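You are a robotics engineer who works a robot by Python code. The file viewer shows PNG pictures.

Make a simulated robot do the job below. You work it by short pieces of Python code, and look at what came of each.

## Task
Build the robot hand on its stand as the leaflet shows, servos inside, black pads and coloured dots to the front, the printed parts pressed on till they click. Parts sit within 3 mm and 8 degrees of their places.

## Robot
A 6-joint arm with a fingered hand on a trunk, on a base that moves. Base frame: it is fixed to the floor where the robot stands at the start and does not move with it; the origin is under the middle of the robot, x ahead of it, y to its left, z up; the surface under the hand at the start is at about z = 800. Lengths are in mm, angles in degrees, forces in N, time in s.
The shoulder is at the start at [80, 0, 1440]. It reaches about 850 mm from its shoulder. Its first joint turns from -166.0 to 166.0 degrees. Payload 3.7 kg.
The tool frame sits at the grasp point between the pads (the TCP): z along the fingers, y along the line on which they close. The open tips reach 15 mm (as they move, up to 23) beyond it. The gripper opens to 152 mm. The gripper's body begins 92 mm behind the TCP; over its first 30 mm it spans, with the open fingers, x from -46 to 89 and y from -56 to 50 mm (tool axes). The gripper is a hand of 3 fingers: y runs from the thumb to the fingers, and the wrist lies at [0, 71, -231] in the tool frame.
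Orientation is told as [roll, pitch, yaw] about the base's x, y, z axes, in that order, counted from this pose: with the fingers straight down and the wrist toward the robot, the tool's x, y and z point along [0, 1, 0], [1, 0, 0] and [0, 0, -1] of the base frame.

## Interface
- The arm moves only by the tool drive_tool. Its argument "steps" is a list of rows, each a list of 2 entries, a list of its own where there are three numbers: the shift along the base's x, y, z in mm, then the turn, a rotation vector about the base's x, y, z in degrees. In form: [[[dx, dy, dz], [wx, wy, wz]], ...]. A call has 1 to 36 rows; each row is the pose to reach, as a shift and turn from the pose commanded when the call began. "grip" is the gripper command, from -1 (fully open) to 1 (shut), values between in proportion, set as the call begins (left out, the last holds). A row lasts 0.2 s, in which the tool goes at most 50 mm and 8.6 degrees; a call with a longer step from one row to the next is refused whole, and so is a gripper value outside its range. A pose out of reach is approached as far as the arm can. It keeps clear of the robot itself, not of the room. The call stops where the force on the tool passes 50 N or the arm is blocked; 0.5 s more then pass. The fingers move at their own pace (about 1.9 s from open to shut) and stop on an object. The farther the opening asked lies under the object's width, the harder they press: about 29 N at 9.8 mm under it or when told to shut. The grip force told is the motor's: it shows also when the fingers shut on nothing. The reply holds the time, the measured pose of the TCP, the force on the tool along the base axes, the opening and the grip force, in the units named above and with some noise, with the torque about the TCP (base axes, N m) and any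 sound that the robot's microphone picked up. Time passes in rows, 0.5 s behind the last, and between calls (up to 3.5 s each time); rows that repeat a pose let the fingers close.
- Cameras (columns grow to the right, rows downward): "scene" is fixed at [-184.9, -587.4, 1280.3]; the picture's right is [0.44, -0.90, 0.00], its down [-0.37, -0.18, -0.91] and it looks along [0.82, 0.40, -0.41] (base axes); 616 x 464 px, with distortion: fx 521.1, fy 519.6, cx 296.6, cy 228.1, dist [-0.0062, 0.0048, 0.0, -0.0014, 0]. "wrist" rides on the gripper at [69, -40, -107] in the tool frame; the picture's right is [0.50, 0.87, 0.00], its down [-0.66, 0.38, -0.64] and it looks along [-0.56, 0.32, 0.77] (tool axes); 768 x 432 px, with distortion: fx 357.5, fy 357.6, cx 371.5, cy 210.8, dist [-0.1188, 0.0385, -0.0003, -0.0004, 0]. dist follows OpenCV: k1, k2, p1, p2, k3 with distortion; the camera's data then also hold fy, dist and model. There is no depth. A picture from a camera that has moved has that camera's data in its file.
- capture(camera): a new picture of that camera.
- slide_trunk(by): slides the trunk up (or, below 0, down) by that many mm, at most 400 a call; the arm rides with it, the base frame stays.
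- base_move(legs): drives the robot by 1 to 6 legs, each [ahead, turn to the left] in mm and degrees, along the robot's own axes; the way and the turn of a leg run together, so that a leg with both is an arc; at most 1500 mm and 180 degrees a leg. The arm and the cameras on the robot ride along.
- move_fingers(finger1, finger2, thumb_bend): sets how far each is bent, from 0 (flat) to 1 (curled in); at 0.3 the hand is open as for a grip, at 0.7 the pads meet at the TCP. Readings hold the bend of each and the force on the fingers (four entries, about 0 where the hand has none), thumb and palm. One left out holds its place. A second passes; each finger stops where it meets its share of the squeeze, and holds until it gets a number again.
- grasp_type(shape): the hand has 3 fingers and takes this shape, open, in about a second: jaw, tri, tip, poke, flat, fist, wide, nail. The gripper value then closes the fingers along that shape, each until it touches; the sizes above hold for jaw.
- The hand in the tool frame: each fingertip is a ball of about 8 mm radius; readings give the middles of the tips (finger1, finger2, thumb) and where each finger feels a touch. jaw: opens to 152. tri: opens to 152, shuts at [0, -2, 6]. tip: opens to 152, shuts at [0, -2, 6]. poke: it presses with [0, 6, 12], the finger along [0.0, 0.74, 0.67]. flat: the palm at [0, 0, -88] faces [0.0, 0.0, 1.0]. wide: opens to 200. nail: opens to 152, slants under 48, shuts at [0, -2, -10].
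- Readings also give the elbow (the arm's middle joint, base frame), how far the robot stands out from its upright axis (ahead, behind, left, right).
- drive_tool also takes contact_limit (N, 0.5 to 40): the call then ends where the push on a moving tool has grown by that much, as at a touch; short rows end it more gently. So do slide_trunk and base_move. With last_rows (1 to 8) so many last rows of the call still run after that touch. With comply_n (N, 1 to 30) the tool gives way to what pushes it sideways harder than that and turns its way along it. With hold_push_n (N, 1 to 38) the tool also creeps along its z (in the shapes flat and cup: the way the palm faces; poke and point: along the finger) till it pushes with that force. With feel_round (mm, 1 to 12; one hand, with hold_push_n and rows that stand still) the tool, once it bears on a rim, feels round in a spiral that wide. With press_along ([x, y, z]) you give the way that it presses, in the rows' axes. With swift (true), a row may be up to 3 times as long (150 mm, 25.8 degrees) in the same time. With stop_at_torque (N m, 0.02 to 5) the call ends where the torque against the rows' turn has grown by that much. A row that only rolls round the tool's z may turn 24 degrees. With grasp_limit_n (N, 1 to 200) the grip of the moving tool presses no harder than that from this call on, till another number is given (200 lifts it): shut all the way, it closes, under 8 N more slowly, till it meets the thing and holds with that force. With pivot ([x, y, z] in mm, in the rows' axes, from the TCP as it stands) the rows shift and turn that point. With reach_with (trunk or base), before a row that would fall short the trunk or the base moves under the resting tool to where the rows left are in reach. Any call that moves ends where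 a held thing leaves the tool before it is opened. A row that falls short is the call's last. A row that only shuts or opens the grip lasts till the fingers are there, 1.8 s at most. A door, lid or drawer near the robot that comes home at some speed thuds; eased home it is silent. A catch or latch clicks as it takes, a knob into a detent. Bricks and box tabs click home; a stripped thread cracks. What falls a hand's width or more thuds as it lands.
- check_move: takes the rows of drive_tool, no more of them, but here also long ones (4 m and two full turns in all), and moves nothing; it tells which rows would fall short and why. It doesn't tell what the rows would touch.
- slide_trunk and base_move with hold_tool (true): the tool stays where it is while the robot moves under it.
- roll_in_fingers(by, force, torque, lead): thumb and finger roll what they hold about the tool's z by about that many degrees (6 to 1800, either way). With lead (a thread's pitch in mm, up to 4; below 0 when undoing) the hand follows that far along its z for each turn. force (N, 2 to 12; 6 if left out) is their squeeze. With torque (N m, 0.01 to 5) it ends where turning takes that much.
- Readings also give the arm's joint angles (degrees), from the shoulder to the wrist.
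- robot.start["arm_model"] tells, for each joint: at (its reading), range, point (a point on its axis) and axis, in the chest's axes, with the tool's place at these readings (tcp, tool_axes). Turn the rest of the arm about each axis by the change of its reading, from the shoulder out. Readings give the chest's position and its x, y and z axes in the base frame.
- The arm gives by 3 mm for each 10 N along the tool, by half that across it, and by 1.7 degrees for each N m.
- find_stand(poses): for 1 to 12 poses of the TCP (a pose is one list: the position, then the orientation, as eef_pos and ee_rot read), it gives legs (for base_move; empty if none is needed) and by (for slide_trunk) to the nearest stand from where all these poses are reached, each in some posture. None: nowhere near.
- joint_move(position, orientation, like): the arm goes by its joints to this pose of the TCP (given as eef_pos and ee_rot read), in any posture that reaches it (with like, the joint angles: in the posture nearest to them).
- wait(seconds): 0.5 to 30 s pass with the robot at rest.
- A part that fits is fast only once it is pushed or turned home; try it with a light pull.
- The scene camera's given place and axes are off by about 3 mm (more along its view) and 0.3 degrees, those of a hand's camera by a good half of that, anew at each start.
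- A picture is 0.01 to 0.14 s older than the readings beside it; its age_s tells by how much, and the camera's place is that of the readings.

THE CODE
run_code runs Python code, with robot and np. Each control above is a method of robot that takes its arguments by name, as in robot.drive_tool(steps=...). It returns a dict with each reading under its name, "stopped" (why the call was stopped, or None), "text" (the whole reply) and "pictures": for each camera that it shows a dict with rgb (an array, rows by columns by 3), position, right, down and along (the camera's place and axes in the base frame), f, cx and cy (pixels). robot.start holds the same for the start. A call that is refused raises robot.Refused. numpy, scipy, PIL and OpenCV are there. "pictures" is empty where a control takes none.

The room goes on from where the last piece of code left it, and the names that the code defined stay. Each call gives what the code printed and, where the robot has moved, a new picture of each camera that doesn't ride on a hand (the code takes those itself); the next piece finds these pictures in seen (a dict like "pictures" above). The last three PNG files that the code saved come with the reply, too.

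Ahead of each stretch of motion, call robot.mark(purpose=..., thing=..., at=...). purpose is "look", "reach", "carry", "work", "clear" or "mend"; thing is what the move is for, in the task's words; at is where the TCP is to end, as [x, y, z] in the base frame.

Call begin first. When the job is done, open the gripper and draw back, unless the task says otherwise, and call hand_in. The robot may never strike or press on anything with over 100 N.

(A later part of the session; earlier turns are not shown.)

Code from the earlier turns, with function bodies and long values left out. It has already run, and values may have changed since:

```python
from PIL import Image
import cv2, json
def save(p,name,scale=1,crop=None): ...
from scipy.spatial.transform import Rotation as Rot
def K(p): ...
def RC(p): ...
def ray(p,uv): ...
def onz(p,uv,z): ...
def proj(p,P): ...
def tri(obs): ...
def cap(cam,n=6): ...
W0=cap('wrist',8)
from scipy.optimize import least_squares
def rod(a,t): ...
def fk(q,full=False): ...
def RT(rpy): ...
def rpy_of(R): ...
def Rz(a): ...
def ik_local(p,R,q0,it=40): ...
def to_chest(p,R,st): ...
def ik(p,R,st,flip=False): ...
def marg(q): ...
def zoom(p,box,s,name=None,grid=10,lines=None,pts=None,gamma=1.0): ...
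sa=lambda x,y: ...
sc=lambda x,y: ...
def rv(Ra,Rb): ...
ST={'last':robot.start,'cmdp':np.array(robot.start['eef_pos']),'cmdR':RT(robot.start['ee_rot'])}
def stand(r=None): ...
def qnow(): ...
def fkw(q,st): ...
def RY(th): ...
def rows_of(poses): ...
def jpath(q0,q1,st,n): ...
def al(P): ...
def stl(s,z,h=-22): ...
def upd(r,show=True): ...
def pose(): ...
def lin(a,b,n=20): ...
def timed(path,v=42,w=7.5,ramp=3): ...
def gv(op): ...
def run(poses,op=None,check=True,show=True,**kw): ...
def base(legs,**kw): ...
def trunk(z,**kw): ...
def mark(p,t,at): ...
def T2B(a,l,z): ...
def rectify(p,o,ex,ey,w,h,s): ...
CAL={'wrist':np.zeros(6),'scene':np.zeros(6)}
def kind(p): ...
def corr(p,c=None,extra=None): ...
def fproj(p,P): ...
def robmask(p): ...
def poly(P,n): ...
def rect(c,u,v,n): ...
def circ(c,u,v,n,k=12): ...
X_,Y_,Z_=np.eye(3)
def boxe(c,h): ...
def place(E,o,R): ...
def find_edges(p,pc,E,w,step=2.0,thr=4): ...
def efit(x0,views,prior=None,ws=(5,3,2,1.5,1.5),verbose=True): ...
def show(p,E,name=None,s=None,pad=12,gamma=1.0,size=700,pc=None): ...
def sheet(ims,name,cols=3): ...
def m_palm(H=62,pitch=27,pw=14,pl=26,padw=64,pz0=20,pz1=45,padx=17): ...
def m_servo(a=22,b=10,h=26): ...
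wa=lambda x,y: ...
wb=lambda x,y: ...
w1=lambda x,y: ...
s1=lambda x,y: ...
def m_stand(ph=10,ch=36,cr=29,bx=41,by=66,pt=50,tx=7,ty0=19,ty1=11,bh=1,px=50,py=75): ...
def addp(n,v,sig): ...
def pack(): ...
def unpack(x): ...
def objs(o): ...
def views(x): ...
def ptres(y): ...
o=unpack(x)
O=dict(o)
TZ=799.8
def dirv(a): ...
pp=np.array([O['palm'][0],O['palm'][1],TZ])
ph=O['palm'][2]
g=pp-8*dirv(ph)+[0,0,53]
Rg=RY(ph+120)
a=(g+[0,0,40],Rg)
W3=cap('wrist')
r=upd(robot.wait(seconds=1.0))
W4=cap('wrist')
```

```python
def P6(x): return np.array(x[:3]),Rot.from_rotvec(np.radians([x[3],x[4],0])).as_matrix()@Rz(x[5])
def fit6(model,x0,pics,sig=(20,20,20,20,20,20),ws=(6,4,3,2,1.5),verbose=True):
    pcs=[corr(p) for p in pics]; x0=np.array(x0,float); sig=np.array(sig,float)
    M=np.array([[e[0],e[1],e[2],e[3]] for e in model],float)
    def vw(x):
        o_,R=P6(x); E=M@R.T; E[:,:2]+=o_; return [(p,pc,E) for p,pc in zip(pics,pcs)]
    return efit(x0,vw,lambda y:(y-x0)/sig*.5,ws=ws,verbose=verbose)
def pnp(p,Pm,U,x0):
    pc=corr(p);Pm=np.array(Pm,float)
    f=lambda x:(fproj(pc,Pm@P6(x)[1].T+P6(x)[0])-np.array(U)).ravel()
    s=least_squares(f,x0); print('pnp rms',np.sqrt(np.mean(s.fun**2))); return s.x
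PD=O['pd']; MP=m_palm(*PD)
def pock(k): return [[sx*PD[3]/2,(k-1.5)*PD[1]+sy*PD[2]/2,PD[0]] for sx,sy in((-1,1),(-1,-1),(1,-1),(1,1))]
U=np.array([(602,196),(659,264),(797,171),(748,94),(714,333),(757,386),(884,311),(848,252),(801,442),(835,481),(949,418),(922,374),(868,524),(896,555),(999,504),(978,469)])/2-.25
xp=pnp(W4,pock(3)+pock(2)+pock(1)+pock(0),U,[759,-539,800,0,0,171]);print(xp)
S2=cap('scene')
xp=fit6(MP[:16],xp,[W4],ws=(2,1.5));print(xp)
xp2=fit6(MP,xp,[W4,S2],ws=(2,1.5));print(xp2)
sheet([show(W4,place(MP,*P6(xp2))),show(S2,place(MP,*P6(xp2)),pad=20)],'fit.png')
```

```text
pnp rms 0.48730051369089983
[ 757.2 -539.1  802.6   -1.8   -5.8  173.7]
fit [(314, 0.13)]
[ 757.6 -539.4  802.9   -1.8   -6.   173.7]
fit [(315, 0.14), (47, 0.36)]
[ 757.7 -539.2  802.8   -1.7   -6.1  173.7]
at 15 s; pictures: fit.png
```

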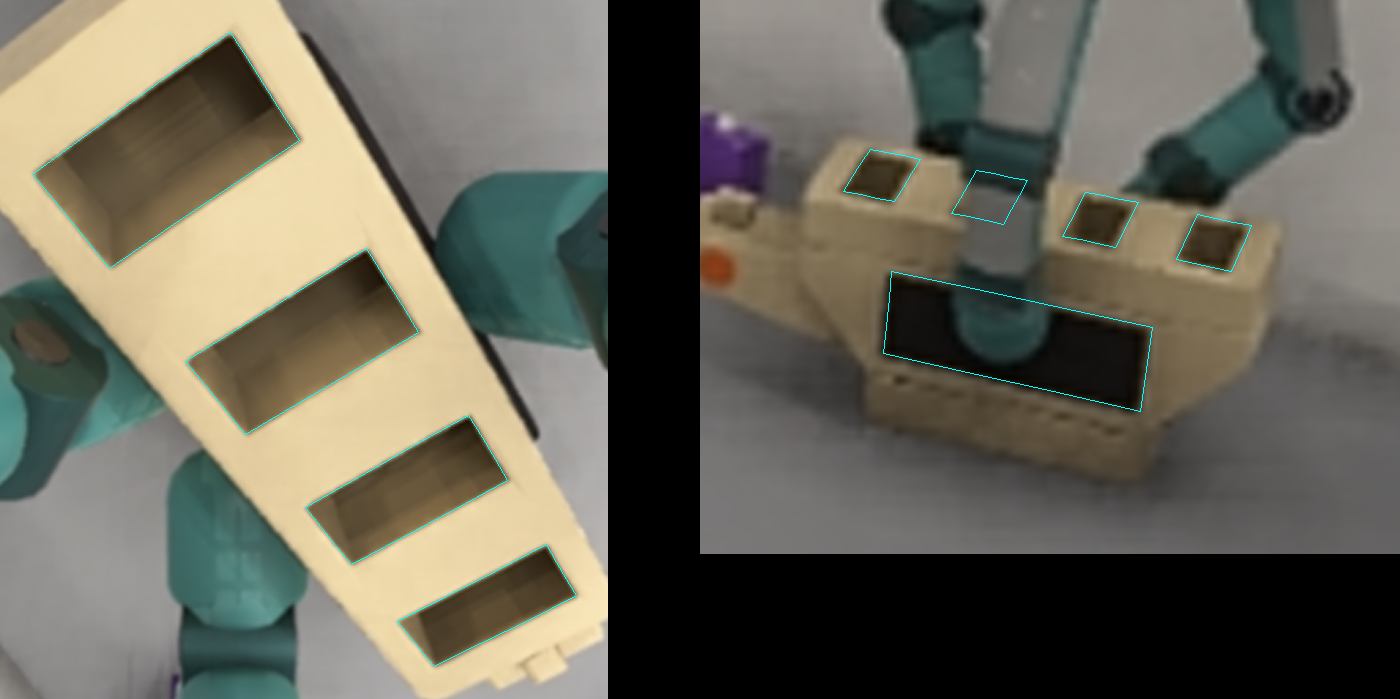

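```python
def inhand(x):
    p,R=pose(); o_,Rp=P6(x); return R.T@(o_-p),R.T@Rp
def to6(o_,R):
    z=R[:,2]; ax=np.cross(Z_,z); n=np.linalg.norm(ax); w=ax/n*np.arcsin(n) if n>1e-9 else np.zeros(3)
    Ry=Rot.from_rotvec(w).as_matrix().T@R
    return np.r_[o_,np.degrees(w[:2]),np.degrees(np.arctan2(Ry[1,0],Ry[0,0]))]
def held6(IH): p,R=pose(); return to6(p+R@IH[0],R@IH[1])
def tool_for(IH,o_,Rp): R=Rp@IH[1].T; return np.array(o_)-R@IH[0],R
def st_after(ds,z=None):
    s=stand(); d=dirv(s[2]); return (s[0]+ds*d[0],s[1]+ds*d[1],s[2],z or s[3])
IH=inhand(xp2)
SC=np.array([O['stand'][0],O['stand'][1],TZ+38.2]); PHI=O['stand'][2]
tg=tool_for(IH,SC,Rz(PHI)); print(tg[0],rpy_of(tg[1]))
for ds in(-150,-190,-230):
    for z in(1310,1360,1400): print(ds,z,ik(*tg,st_after(ds,z)),ik(tg[0]+[0,0,45],tg[1],st_after(ds,z)))
mark('carry','palm',tg[0])
p,R=pose()
run(timed(lin((p,R),(p+[0,0,85],R)),v=25))
W5=cap('wrist'); x5=fit6(MP[:16],held6(IH),[W5],ws=(8,5,3,2,1.5)); print(x5,held6(IH),ST['last']['fingertips'])
```

```text
[ 562.1 -135.9  887.6] [ 5.1 -3.8 97. ]
-150 1310 [ -22.7   19.8  105.   -41.7 -116.6 -121.9] [ -22.7   23.8  109.7  -45.1 -122.9 -128.7]
-150 1360 [ -22.7   16.7   98.2  -39.  -109.  -114.9] [ -22.7   19.4  104.4  -41.4 -115.9 -121.1]
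-150 1400 [ -22.7   15.1   91.6  -37.6 -102.6 -109.6] [ -22.7   16.9   99.   -39.2 -109.8 -115.6]
-190 1310 [ -20.6   25.5   95.5  -40.  -112.5 -120.6] [ -20.6   28.9  100.2  -42.6 -118.7 -126.6]
-190 1360 [ -20.6   22.7   88.6  -38.  -105.1 -114.2] [ -20.6   25.1   94.9  -39.8 -111.8 -119.9]
-190 1400 [ -20.6   21.6   81.7  -36.9  -98.6 -109.2] [ -20.6   23.    89.4  -38.1 -105.8 -114.8]
-230 1310 [ -18.8   31.5   84.7  -38.5 -107.9 -118.6] [ -18.8   34.5   89.6  -40.5 -114.  -124. ]
-230 1360 [ -18.8   29.3   77.4  -37.1 -100.4 -112.7] [ -18.8   31.2   84.1  -38.4 -107.2 -118. ]
-230 1400 [ -18.8   28.7   69.8  -36.5  -93.8 -107.7] [ -18.8   29.5   78.2  -37.2 -101.2 -113.3]
t 16.2 pos [768.0, -539.9, 938.7] rot [-0.2, 0.3, 110.9] F [-0.1, -0.7, -2.2] T [-0.01, 0.01, 0.02] w 38.2 gf 28.6 ff [33.4, 18.1, 0.1, 0.0, 16.1, 0.0] stop None
   >> ['touch: [[30.3, 17.1, 7.5], [-6.0, 9.1, 9.0], [4.8, -12.8, 4.4]]', "joints allow a turn about the tool's z of: [50.0, -20.0]"]
fit [(309, 0.11)]
[ 758.9 -542.   888.    -5.7   -7.8  174.8] [ 759.6 -538.6  887.8   -1.9   -6.4  173.8] [[34.7, 20.1, 6.9], [-11.2, 7.1, 1.0], [0.8, -15.1, 1.4]]
at 16 s; pictures: scene
```

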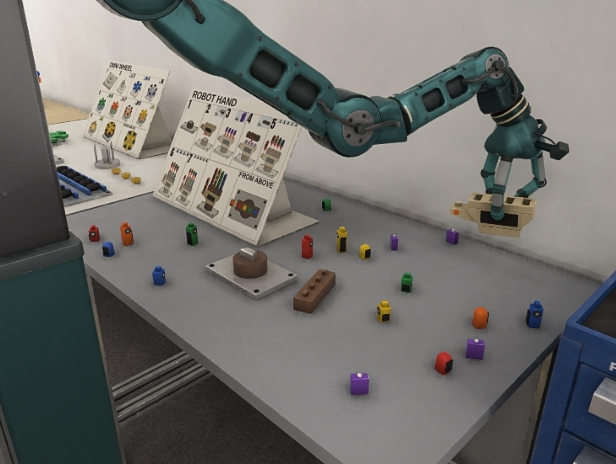

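```python
IH=inhand(x5)
base([[-225,0]]); trunk(1385)
W6=cap('wrist'); x6=fit6(MP[:16],held6(IH),[W6],ws=(8,5,3,2,1.5)); print(x6,held6(IH),ST['last']['fingertips'])
save(W6,'w.png',2)
```

```text
t 18.1 pos [560.9, -451.5, 935.8] rot [0.0, 0.1, 110.8] F [0.1, -0.6, -1.8] T [-0.01, 0.0, 0.03] w 38.2 gf 29.3 ff [33.3, 18.1, 0.0, 0.1, 16.0, 0.0] stop None
   >> ['touch: [[29.6, 18.5, 7.8], [-6.2, 9.0, 9.3], [5.4, -12.8, 3.9]]']
stand [  50.1  -10.6  -23.5 1310.9] [49.9, -8.8, -23.5] [700.0, 268.0, 304.0, 307.0]
t 19.6 pos [559.4, -450.0, 1011.5] rot [-0.1, 0.2, 110.8] F [0.7, -0.1, -1.7] T [0.0, -0.03, -0.04] w 38.2 gf 28.6 ff [33.0, 18.1, 0.0, 0.0, 16.0, 0.0] stop None
   >> ['touch: [[30.6, 16.8, 7.9], [-5.2, 8.9, 8.9], [4.6, -12.8, 4.6]]']
stand [  47.3  -10.4  -23.6 1383. ]
fit [(309, 0.12)]
[ 551.2 -451.1  960.1   -5.6   -8.   174.7] [ 550.2 -452.   960.8   -5.6   -7.6  174.7] [[34.7, 20.1, 6.9], [-11.2, 7.1, 1.0], [-0.7, -13.6, 0.9]]
at 20 s; pictures: scene, w.png
```

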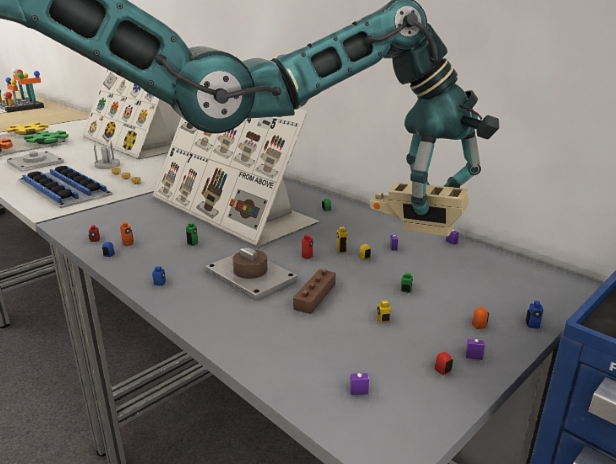

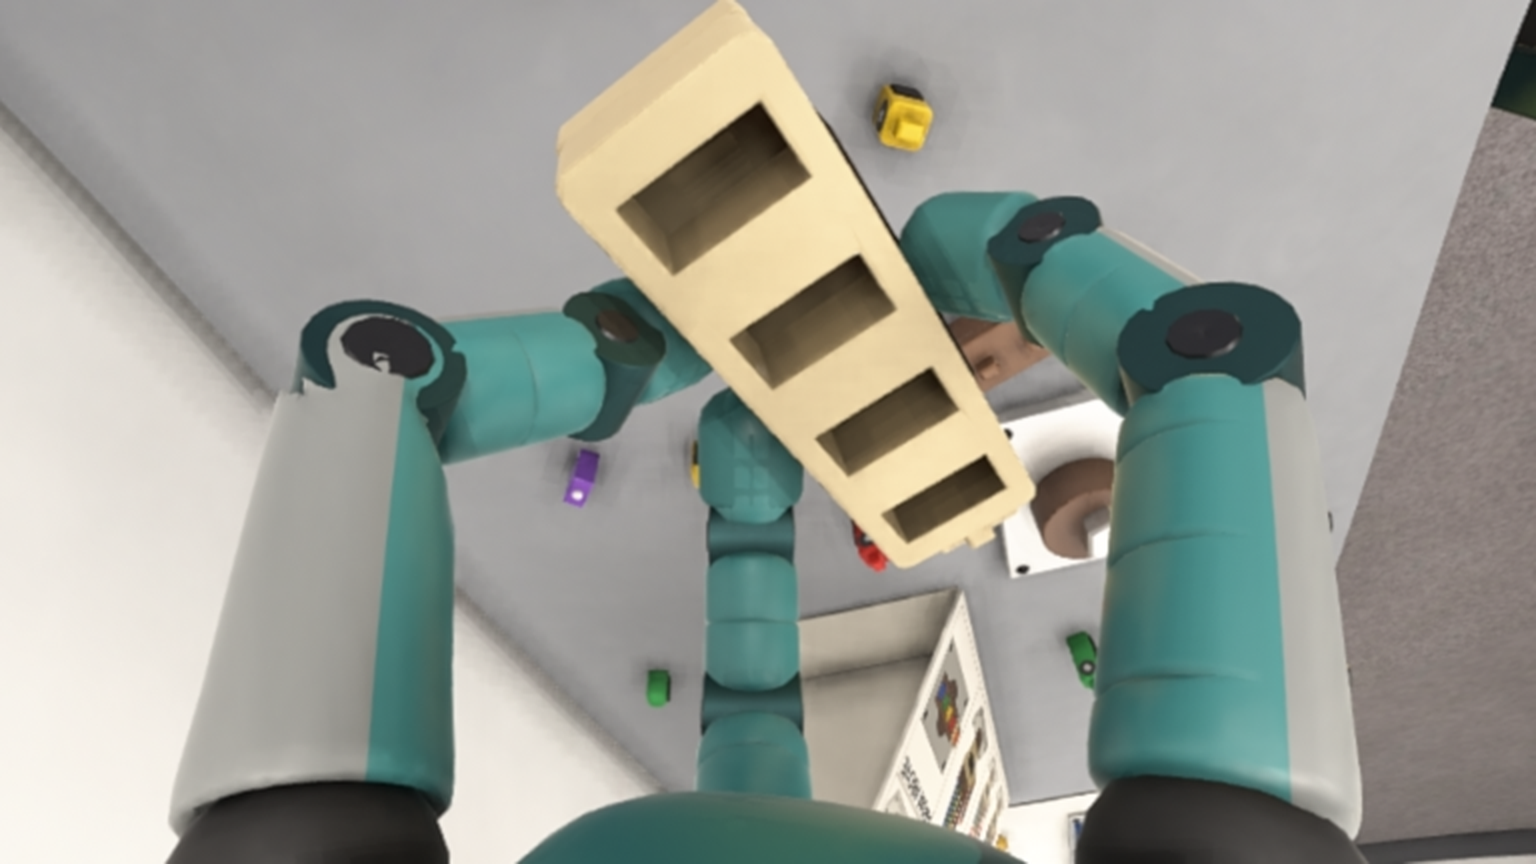

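```python
def mount(p,pos,rot): R=RT(rot); return R.T@(p['position']-pos),R.T@RC(p).T
with np.printoptions(precision=4):
    print(mount(robot.start['pictures'].get('wrist',W0),robot.start['eef_pos'],robot.start['ee_rot']))
    print(mount(W4,[766.3,-540.7,853.6],[0,0,110.8]))
    print([robot.capture(camera='wrist')['pictures']['wrist']['position'] for i in range(4)])
MT=np.array([69.3,-40,-106.8]); MR=np.array([[.5,.866,0],[-.6634,.383,-.6428],[-.5567,.3214,.766]]).T
def toolpic(p): R=RC(p).T@MR.T; U_,_,V_=np.linalg.svd(R); R=U_@V_; return p['position']-R@MT,R
def inhand(x,pic):
    p,R=toolpic(pic); o_,Rp=P6(x); return R.T@(o_-p),R.T@Rp
IH=inhand(x6,W6); print(IH[0],inhand(x5,W5)[0],toolpic(W6)[0],pose()[0])
tg=tool_for(IH,SC+[0,0,24],Rz(PHI)); print(tg[0],rpy_of(tg[1]))
a=(tg[0]+[0,-15,25],tg[1])
r=run(timed(lin(pose(),a)+lin(a,tg),v=36)+[tg]); print(r['pictures'].keys())
W7=cap('wrist');S3=cap('scene')
x7=fit6(MP[:16],held6(IH),[W7],ws=(6,3,2,1.5)); print(x7,held6(IH),SC,PHI)
MS=m_stand(*O['td']); ES=place(MS,[SC[0],SC[1],TZ],Rz(PHI))
sheet([show(W7,np.r_[ES,place(MP,*P6(x7))],size=900),show(S3,np.r_[ES,place(MP,*P6(x7))],size=900)],'fit.png')
```

```text
(array([  68.8673,  -38.4799, -106.3   ]), array([[ 0.4992, -0.6637, -0.557 ],
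       [ 0.8665,  0.3819,  0.3215],
       [-0.0006, -0.6431,  0.7658]]))
(array([  68.3224,  -39.6205, -107.1   ]), array([[ 0.4995, -0.662 , -0.5588],
       [ 0.8663,  0.383 ,  0.3206],
       [ 0.0018, -0.6443,  0.7648]]))
[array([ 509.4, -511.3, 1118.4]), array([ 509.4, -511.3, 1118.4]), array([ 509.4, -511.3, 1118.4]), array([ 509.4, -511.3, 1118.4])]
[ 9.6  1.8 51.7] [ 9.6  1.9 51.6] [ 560.5 -449.4 1011.8] [ 559.4 -450.  1011.5]
[ 564.3 -137.1  911.9] [ 5.3 -7.9 95.8]
t 22.4 pos [565.0, -135.5, 912.1] rot [5.2, -8.0, 95.9] F [-0.4, -0.4, -1.2] T [-0.01, -0.01, -0.05] w 37.3 gf 29.3 ff [29.5, 17.7, 0.0, 0.0, 15.3, 0.0] stop None
   >> ['touch: [[30.1, 16.5, 9.1], [-6.1, 9.2, 8.6], [4.6, -12.2, 6.5]]', "joints allow a turn about the tool's z of: [30.0, -60.0]"]
dict_keys([])
fit [(309, 0.15)]
[ 551.2 -126.9  862.6   -0.9   -1.8  159.8] [ 550.  -128.2  862.2    0.1   -0.1  160.2] [ 549.2 -129.8  838. ] 160.06361029915632
at 22 s; pictures: scene, fit.png
```

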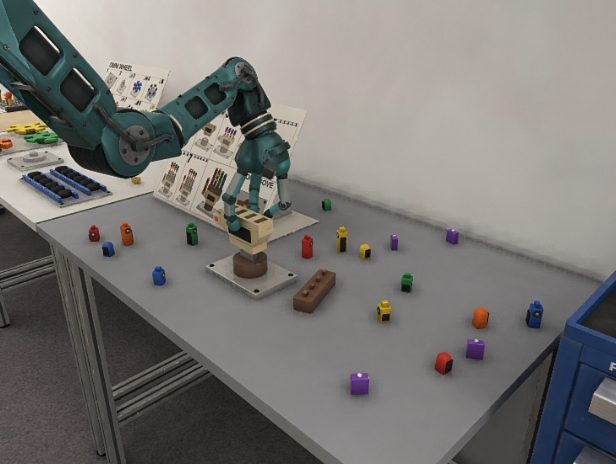

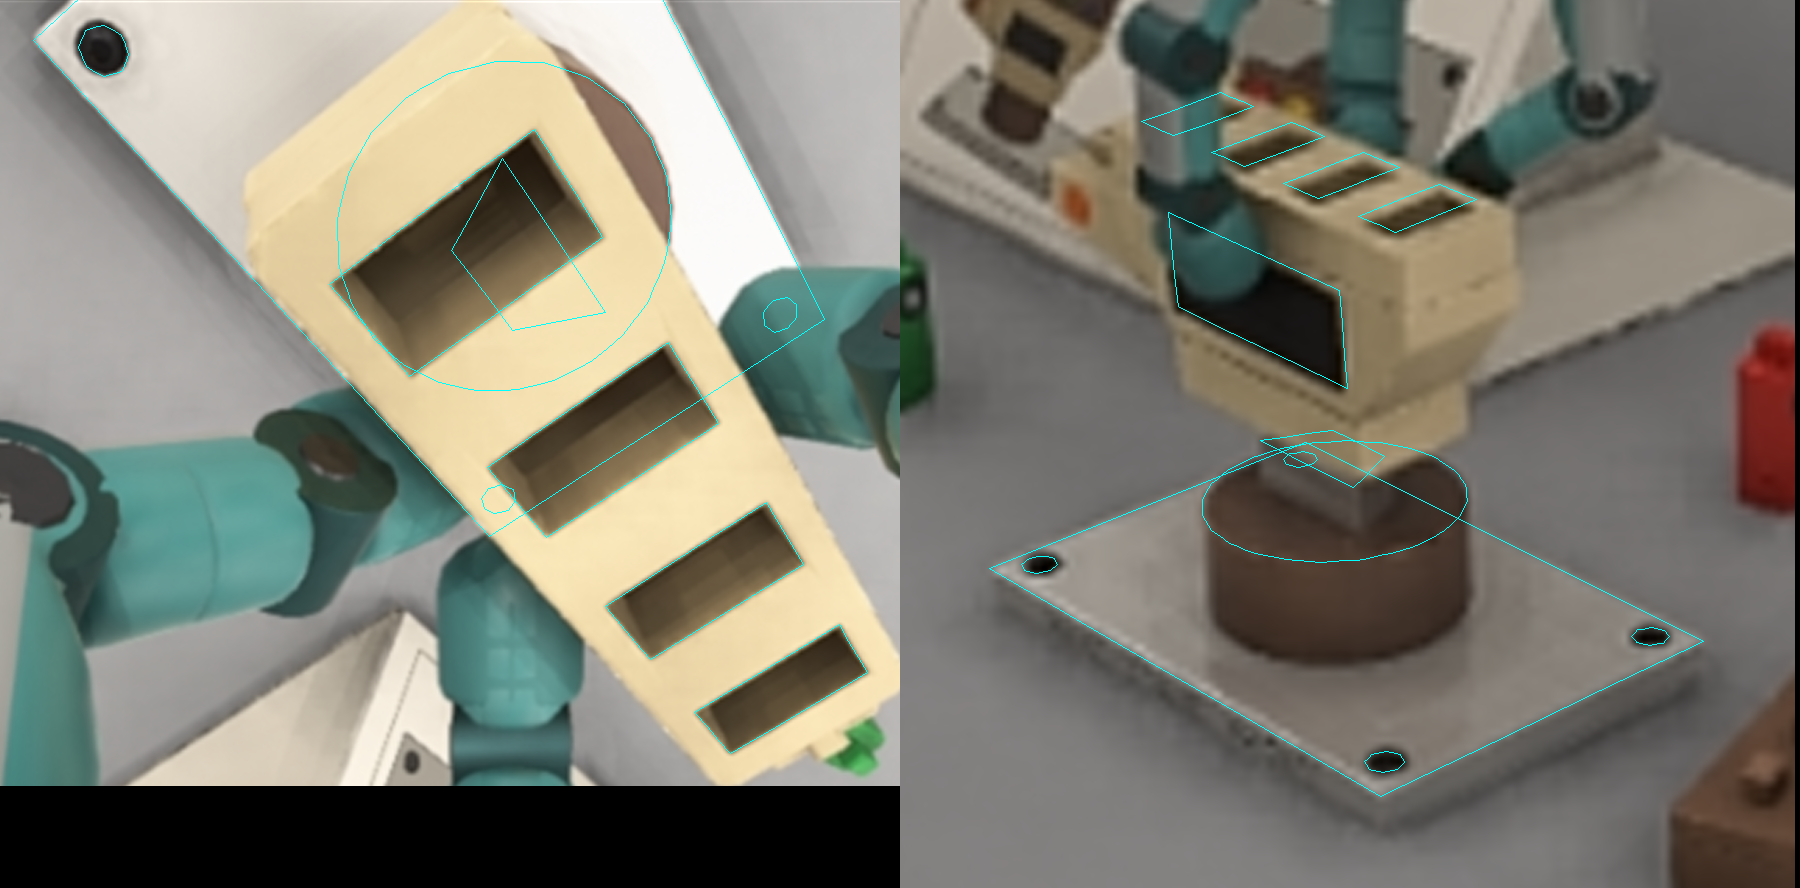

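```python
def sync(pic): ST['cmdp'],ST['cmdR']=toolpic(pic)
sync(W7); IH=inhand(x7,W7)
t1=tool_for(IH,SC+[0,0,16],Rz(PHI))
r=run(timed(lin(pose(),t1),v=6)+[t1])
W8=cap('wrist',3);S4=cap('scene',6)
x8=fit6(MP[:16],held6(IH),[W8],ws=(4,2,1.5)); print(x8,SC)
x8b=fit6(MP,x8,[W8,S4],ws=(2,1.5)); print(x8b)
sheet([show(W8,np.r_[ES,place(MP,*P6(x8))],size=900),show(S4,np.r_[ES,place(MP,*P6(x8))],size=900)],'fit.png')
```

```text
t 23.4 pos [564.9, -140.7, 902.7] rot [7.0, -9.0, 95.6] F [0.0, -0.4, -2.1] T [-0.05, 0.01, 0.03] w 37.3 gf 29.0 ff [29.4, 17.7, 0.0, 0.0, 15.4, 0.0] stop None
   >> ['touch: [[29.5, 17.2, 9.0], [-5.8, 9.7, 8.8], [5.3, -11.5, 5.4]]', "joints allow a turn about the tool's z of: [30.0, -60.0]"]
fit [(308, 0.14)]
[ 549.8 -133.1  853.3   -0.1    0.1  159.8] [ 549.2 -129.8  838. ]
fit [(308, 0.15), (40, 0.59)]
[ 549.8 -133.   853.2   -0.     0.1  159.8]
at 23 s; pictures: scene, fit.png
```

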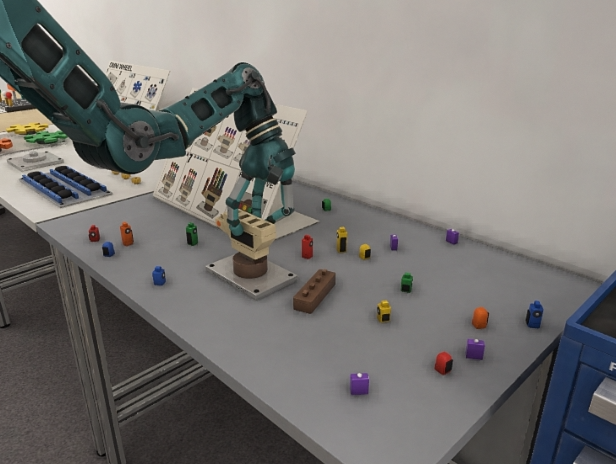

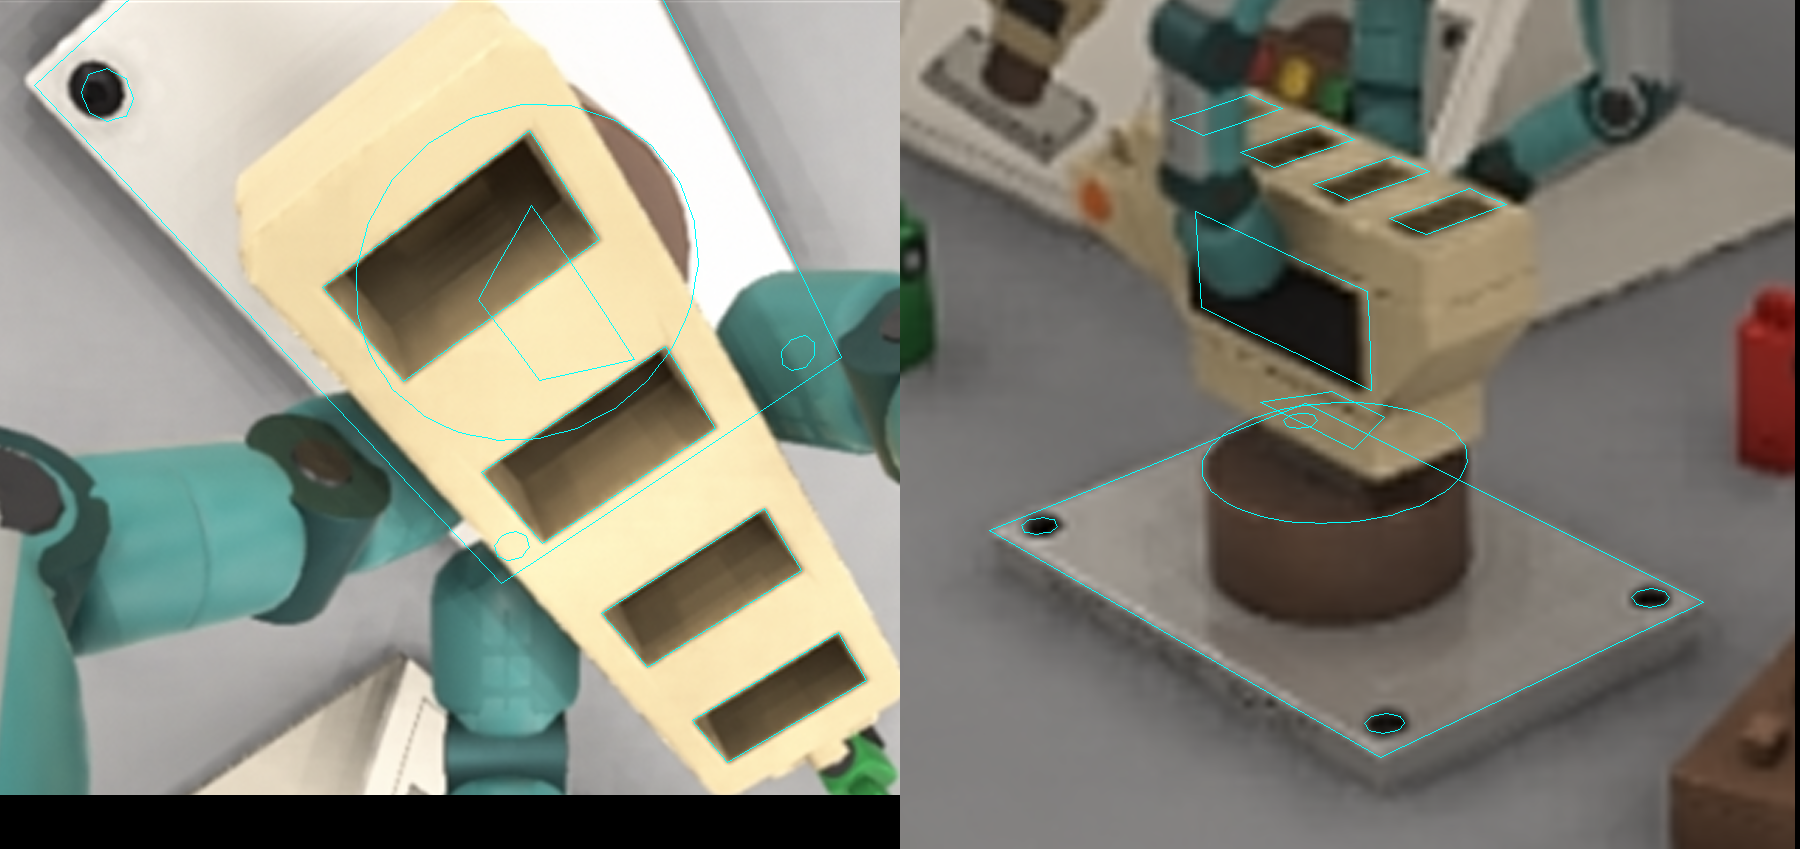

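```python
def occl(p,pts3,grow=3,pc=None):
    q=dict(p); m=robmask(p).copy(); pc=pc or corr(p)
    for P in pts3:
        u=fproj(pc,np.array(P)); h=cv2.convexHull(u.round().astype(np.int32)); t=np.zeros_like(m); cv2.fillConvexPoly(t,h,1)
        m|=cv2.dilate(t,np.ones((2*grow+1,2*grow+1)))
    q['mask']=m; return q
def boxp(c,h,o_,R): return np.array([[sx*h[0],sy*h[1],sz*h[2]] for sx in(1,-1) for sy in(1,-1) for sz in(1,-1)])@R.T+R@np.array(c,float)+o_
def palm_hull(o_,R): return [np.r_[boxp([0,0,50],[16,54,13.5],o_,R),boxp([0,0,15],[16,35,1],o_,R)],boxp([0,0,8],[16,35,8],o_,R),boxp([0,-65,40],[12,22,12],o_,R)]
def locate(p,E,hulls=(),ws=(5,3,2,1.5),sig=(.9,.9,.9,.1,.1,.1)):
    """picture with its pose put right against known fixed edges E"""
    q=occl(p,hulls); sig=np.array(sig)
    e=efit(np.zeros(6),lambda y:[(q,corr(p,None,y),E)],lambda y:y/sig*.6,ws=ws)
    with np.printoptions(precision=2): print(' cam shift',e)
    out=dict(p); Rr=Rot.from_rotvec(np.radians(e[3:])).as_matrix()
    out['position']=p['position']+e[:3]
    for k in('right','down','along'): out[k]=Rr@p[k]
    return out
for W in(W7,W8):
    xx=fit6(MP[:16],x8 if W is W8 else x7,[W],ws=(2,1.5))
    Wl=locate(W,ES,palm_hull(*P6(xx)))
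    xx=fit6(MP[:16],xx,[Wl],ws=(6,3,2,1.5)); print(xx)
W8l=Wl;x8=xx
xs=fit6(MP,x8,[S4],sig=(5,5,.3,.1,.1,.2),ws=(2,1.5));print(xs)
sheet([show(W8l,np.r_[ES,place(MP,*P6(x8))],size=900),show(S4,np.r_[ES,place(MP,*P6(x8))],size=900)],'fit.png')
```

```text
fit [(309, 0.15)]
fit [(65, 0.21)]
 cam shift [ 1.57  0.43 -0.63  0.06  0.3  -0.  ]
fit [(309, 0.15)]
[ 551.9 -126.3  861.8   -0.9   -1.5  159.8]
fit [(308, 0.14)]
fit [(71, 0.17)]
 cam shift [ 0.3   2.1  -0.05  0.05  0.11 -0.01]
fit [(308, 0.14)]
[ 549.8 -130.9  853.2   -0.1    0.2  159.8]
fit [(42, 0.06)]
[ 547.1 -132.5  853.2   -0.     0.2  159.8]
at 23 s; pictures: fit.png
```

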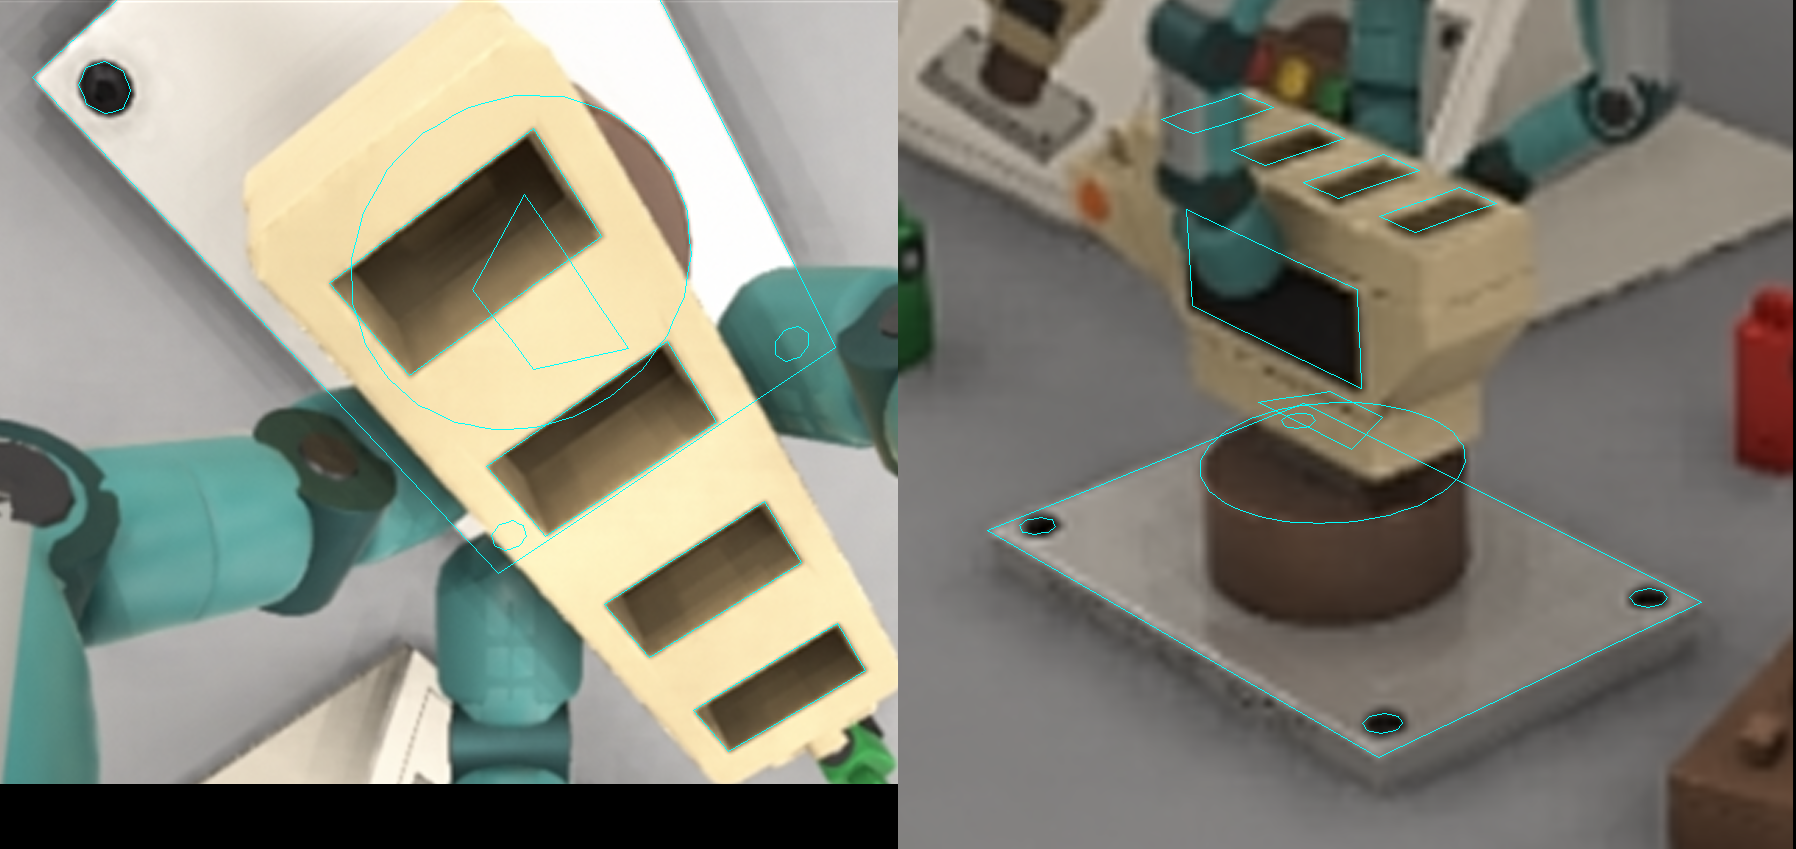

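```python
def rel(rows,show=True,**kw):
    if 'op' in kw: kw['grip']=gv(kw.pop('op'))
    rows=[[[float(v) for v in r[:3]],[float(v) for v in (r[3:] if len(r)>3 else (0,0,0))]] for r in rows]
    return upd(robot.drive_tool(steps=rows,**kw),show)
mark('work','palm',pose()[0]+[0,0,-15])
d=[-0.6,1.0]
r=rel([d+[0,0,0,.2]]+[d+[-z,0,0,.2] for z in np.arange(1,18,1.5)],contact_limit=6)
def look_palm():
    global Wk,xk
    W=cap('wrist',3); xx=fit6(MP[:16],held6(IH),[W],ws=(8,4,2,1.5))
    Wk=locate(W,ES,palm_hull(*P6(xx))); xk=fit6(MP[:16],xx,[Wk],ws=(6,3,2,1.5)); print(xk)
    S=cap('scene'); sheet([show(Wk,np.r_[ES,place(MP,*P6(xk))],size=900),show(S,np.r_[ES,place(MP,*P6(xk))],size=900)],'fit.png')
look_palm()
```

```text
t 26.6 pos [563.1, -138.5, 890.9] rot [7.0, -9.2, 95.7] F [1.2, -0.2, -3.3] T [0.0, 0.03, 0.02] w 37.4 gf 29.0 ff [29.8, 18.2, 0.0, 0.0, 16.1, 0.1] stop stopped in row 13: the force on the tool changed by as much as was asked; the commanded pose now lies on the row's line, as far along as the tool got
   >> ['touch: [[29.8, 16.7, 8.0], [-5.8, 9.5, 9.0], [4.8, -11.6, 5.5]]', "joints allow a turn about the tool's z of: [70.0, -60.0]", 'heard: snap', "stopped in row 13: the force on the tool changed by as much as was asked; the commanded pose now lies on the row's line, as far along as the tool got"]
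fit [(307, 0.12)]
fit [(73, 0.19)]
 cam shift [ 0.33  1.47 -1.02  0.03  0.17  0.03]
fit [(307, 0.12)]
[ 549.3 -130.5  840.1   -0.5    0.   159.7]
at 27 s; pictures: scene, fit.png
```

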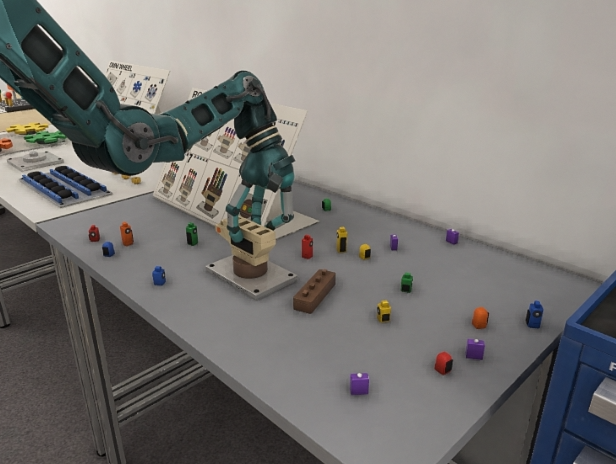

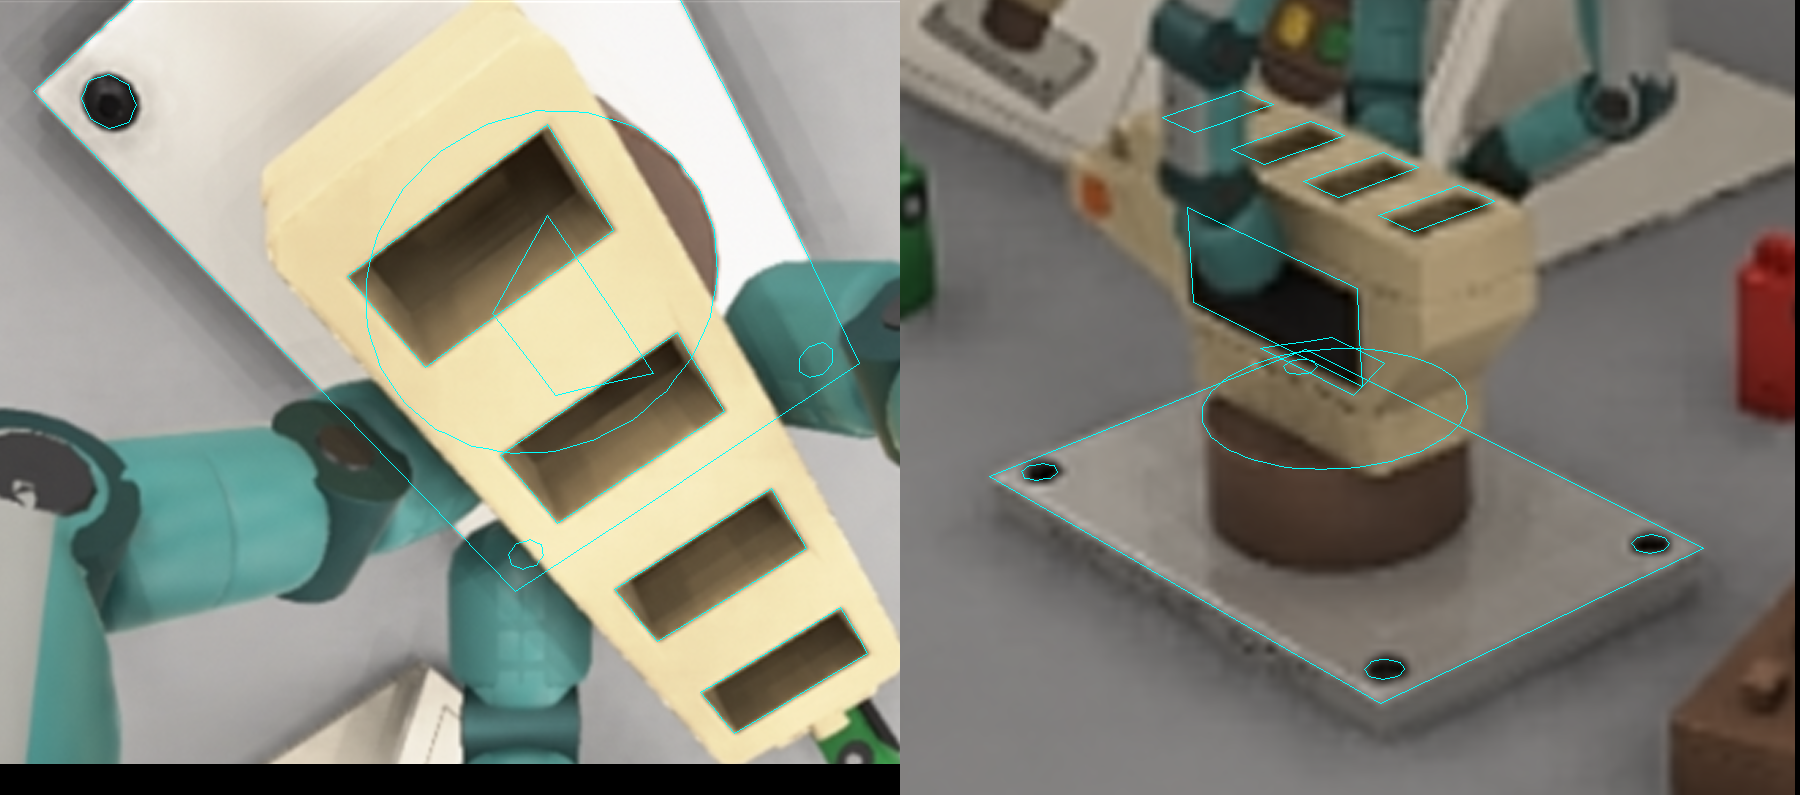

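```python
r=rel([[0,0,-z] for z in np.arange(1,6.1,1)],contact_limit=12)
r=rel([[0,0,z] for z in np.arange(1,5.1,1)]+[[0,0,5]]*2)
look_palm()
```

```text
t 28.0 pos [563.1, -138.5, 890.8] rot [6.9, -9.0, 95.7] F [2.6, -0.3, 7.8] T [0.05, 0.08, 0.01] w 37.4 gf 28.9 ff [31.8, 18.3, 0.1, 0.1, 16.9, 0.0] stop None
   >> ['touch: [[29.6, 17.4, 8.5], [-5.8, 8.7, 9.1], [4.9, -12.0, 5.9]]', "joints allow a turn about the tool's z of: [60.0, -60.0]"]
t 29.5 pos [563.1, -138.6, 890.9] rot [7.0, -9.1, 95.7] F [1.9, -0.4, -1.2] T [0.06, 0.05, 0.01] w 37.4 gf 28.9 ff [29.8, 17.9, 0.0, 0.0, 16.6, 0.0] stop None
   >> ['mean force: [2.66, 0.21, -1.07]', 'touch: [[29.7, 17.0, 8.7], [-6.5, 8.9, 9.3], [5.3, -12.0, 6.3]]', "joints allow a turn about the tool's z of: [60.0, -60.0]"]
fit [(307, 0.14)]
fit [(74, 0.21)]
 cam shift [ 0.44  1.5  -1.04  0.03  0.18  0.01]
fit [(307, 0.14)]
[ 549.3 -130.5  840.1   -0.4    0.1  159.7]
at 30 s; pictures: scene, fit.png
```

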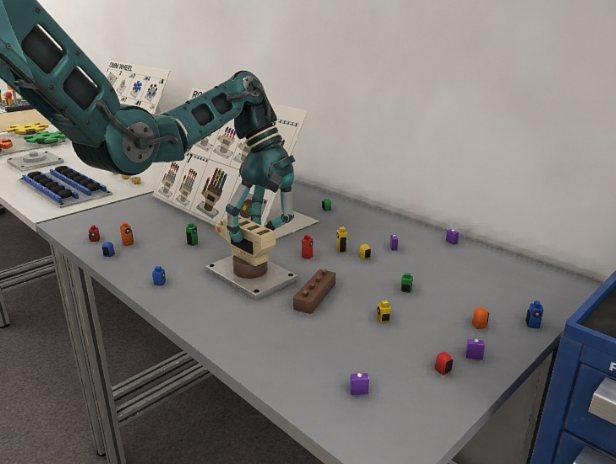

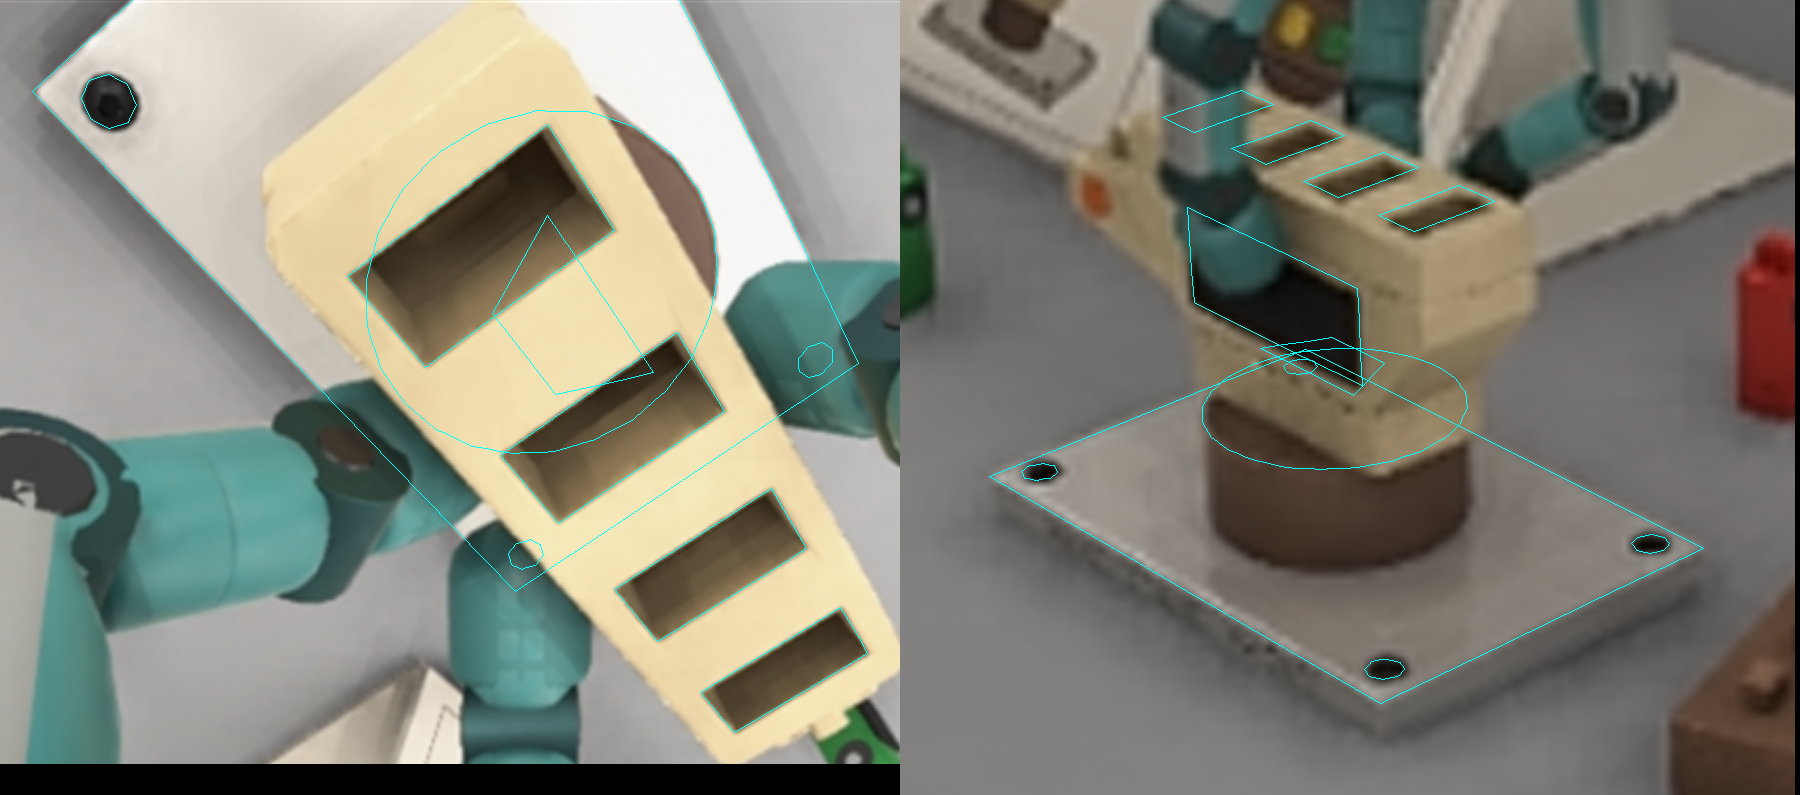

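```python
r=rel([[0,0,1.5],[0,0,3],[0,0,3],[0,0,3]])
look_palm()
```

```text
t 30.4 pos [564.0, -139.5, 890.8] rot [7.1, -9.2, 95.7] F [4.1, -1.0, -6.3] T [0.07, 0.1, -0.01] w 36.8 gf 29.8 ff [32.6, 18.1, 0.0, 0.1, 15.9, 0.0] stop None
   >> ['mean force: [3.76, -0.73, -5.75]', 'touch: [[29.1, 17.4, 8.7], [-5.7, 9.1, 8.4], [5.6, -12.1, 6.5]]', "joints allow a turn about the tool's z of: [40.0, -60.0]"]
fit [(307, 0.13)]
fit [(75, 0.21)]
 cam shift [ 0.93  1.24 -0.92  0.04  0.07  0.02]
fit [(307, 0.13)]
[ 549.3 -130.6  840.1   -0.4    0.1  159.8]
at 30 s; pictures: scene, fit.png
```

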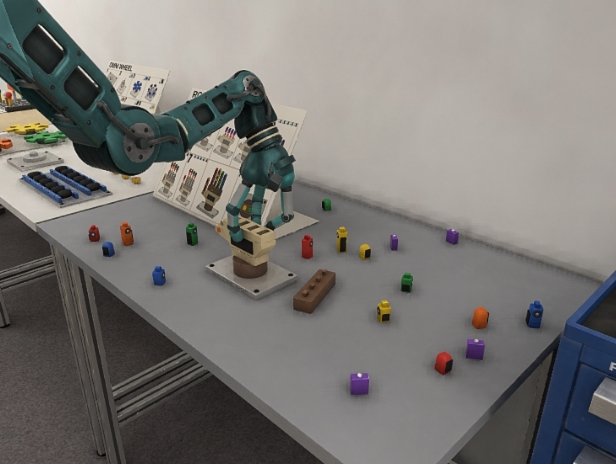

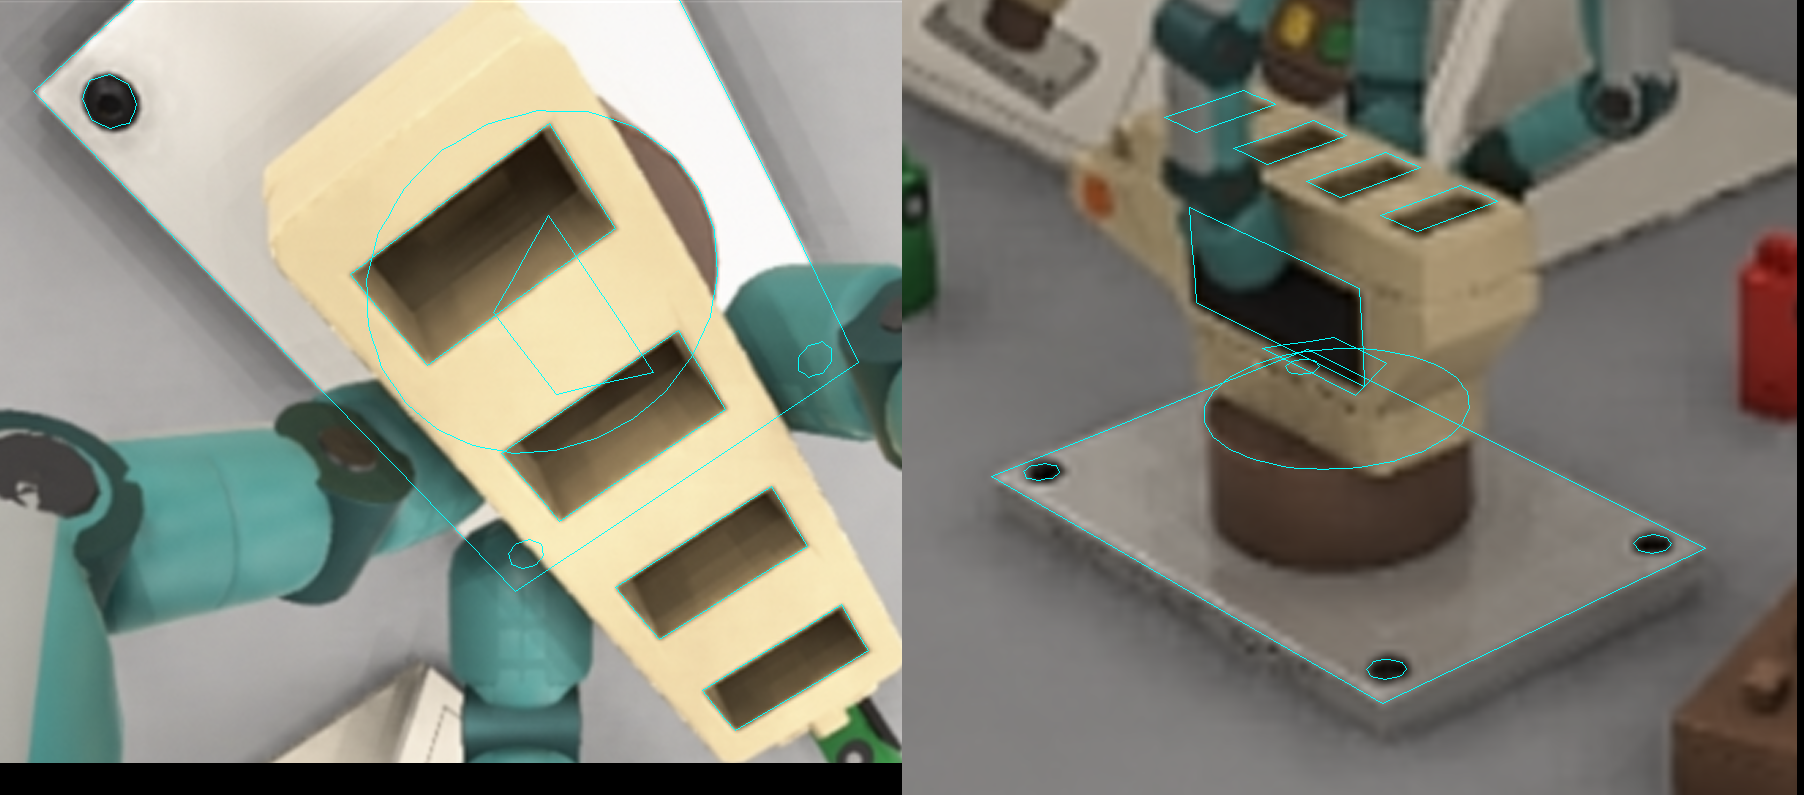

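```python
x3=fit6(MP[:16],[759,-539.3,799.8,0,0,171],[W3],ws=(8,5,3,2,1.5)); print(x3,toolpic(W3)[0])
I3=inhand(x3,W3); print('palm in tool before closing',I3[0], 'along front',I3[0][:2]@[.866,.5])
for t in ([24.7,13.8,7.7],[6.2,-23.5,7.1]): print(I3[1].T@(np.array(t)-I3[0]))
Ik=inhand(xk,Wk)
for t in ([29.1,17.4,8.7],[-5.7,9.1,8.4],[5.6,-12.1,6.5]): print(Ik[1].T@(np.array(t)-Ik[0]))
I5=inhand(x5,W5)
for t in ([30.3,17.1,7.5],[-6.0,9.1,9.0],[4.8,-12.8,4.4]): print(I5[1].T@(np.array(t)-I5[0]))
E=place(MP+rect([0,0,PD[0]],X_*16,Y_*54,Z_),*P6(x3))
show(W3,E,'fit.png',size=1200)
```

```text
fit [(313, 0.11)]
[ 760.7 -541.1  799.9   -0.3   -0.2  170.9] [ 767.7 -540.7  852.3]
palm in tool before closing [ 6.5  1.9 52.5] along front 6.589952493072781
[21.3 -0.9 45. ]
[-13.4  22.1  45.1]
[17.2 -1.7 48.1]
[-17.2 -10.   42.8]
[-16.7  14.1  42.4]
[18.8 -0.8 47.5]
[-16.8  -9.9  41.7]
[-17.2  14.9  44.2]
at 30 s; pictures: fit.png
```

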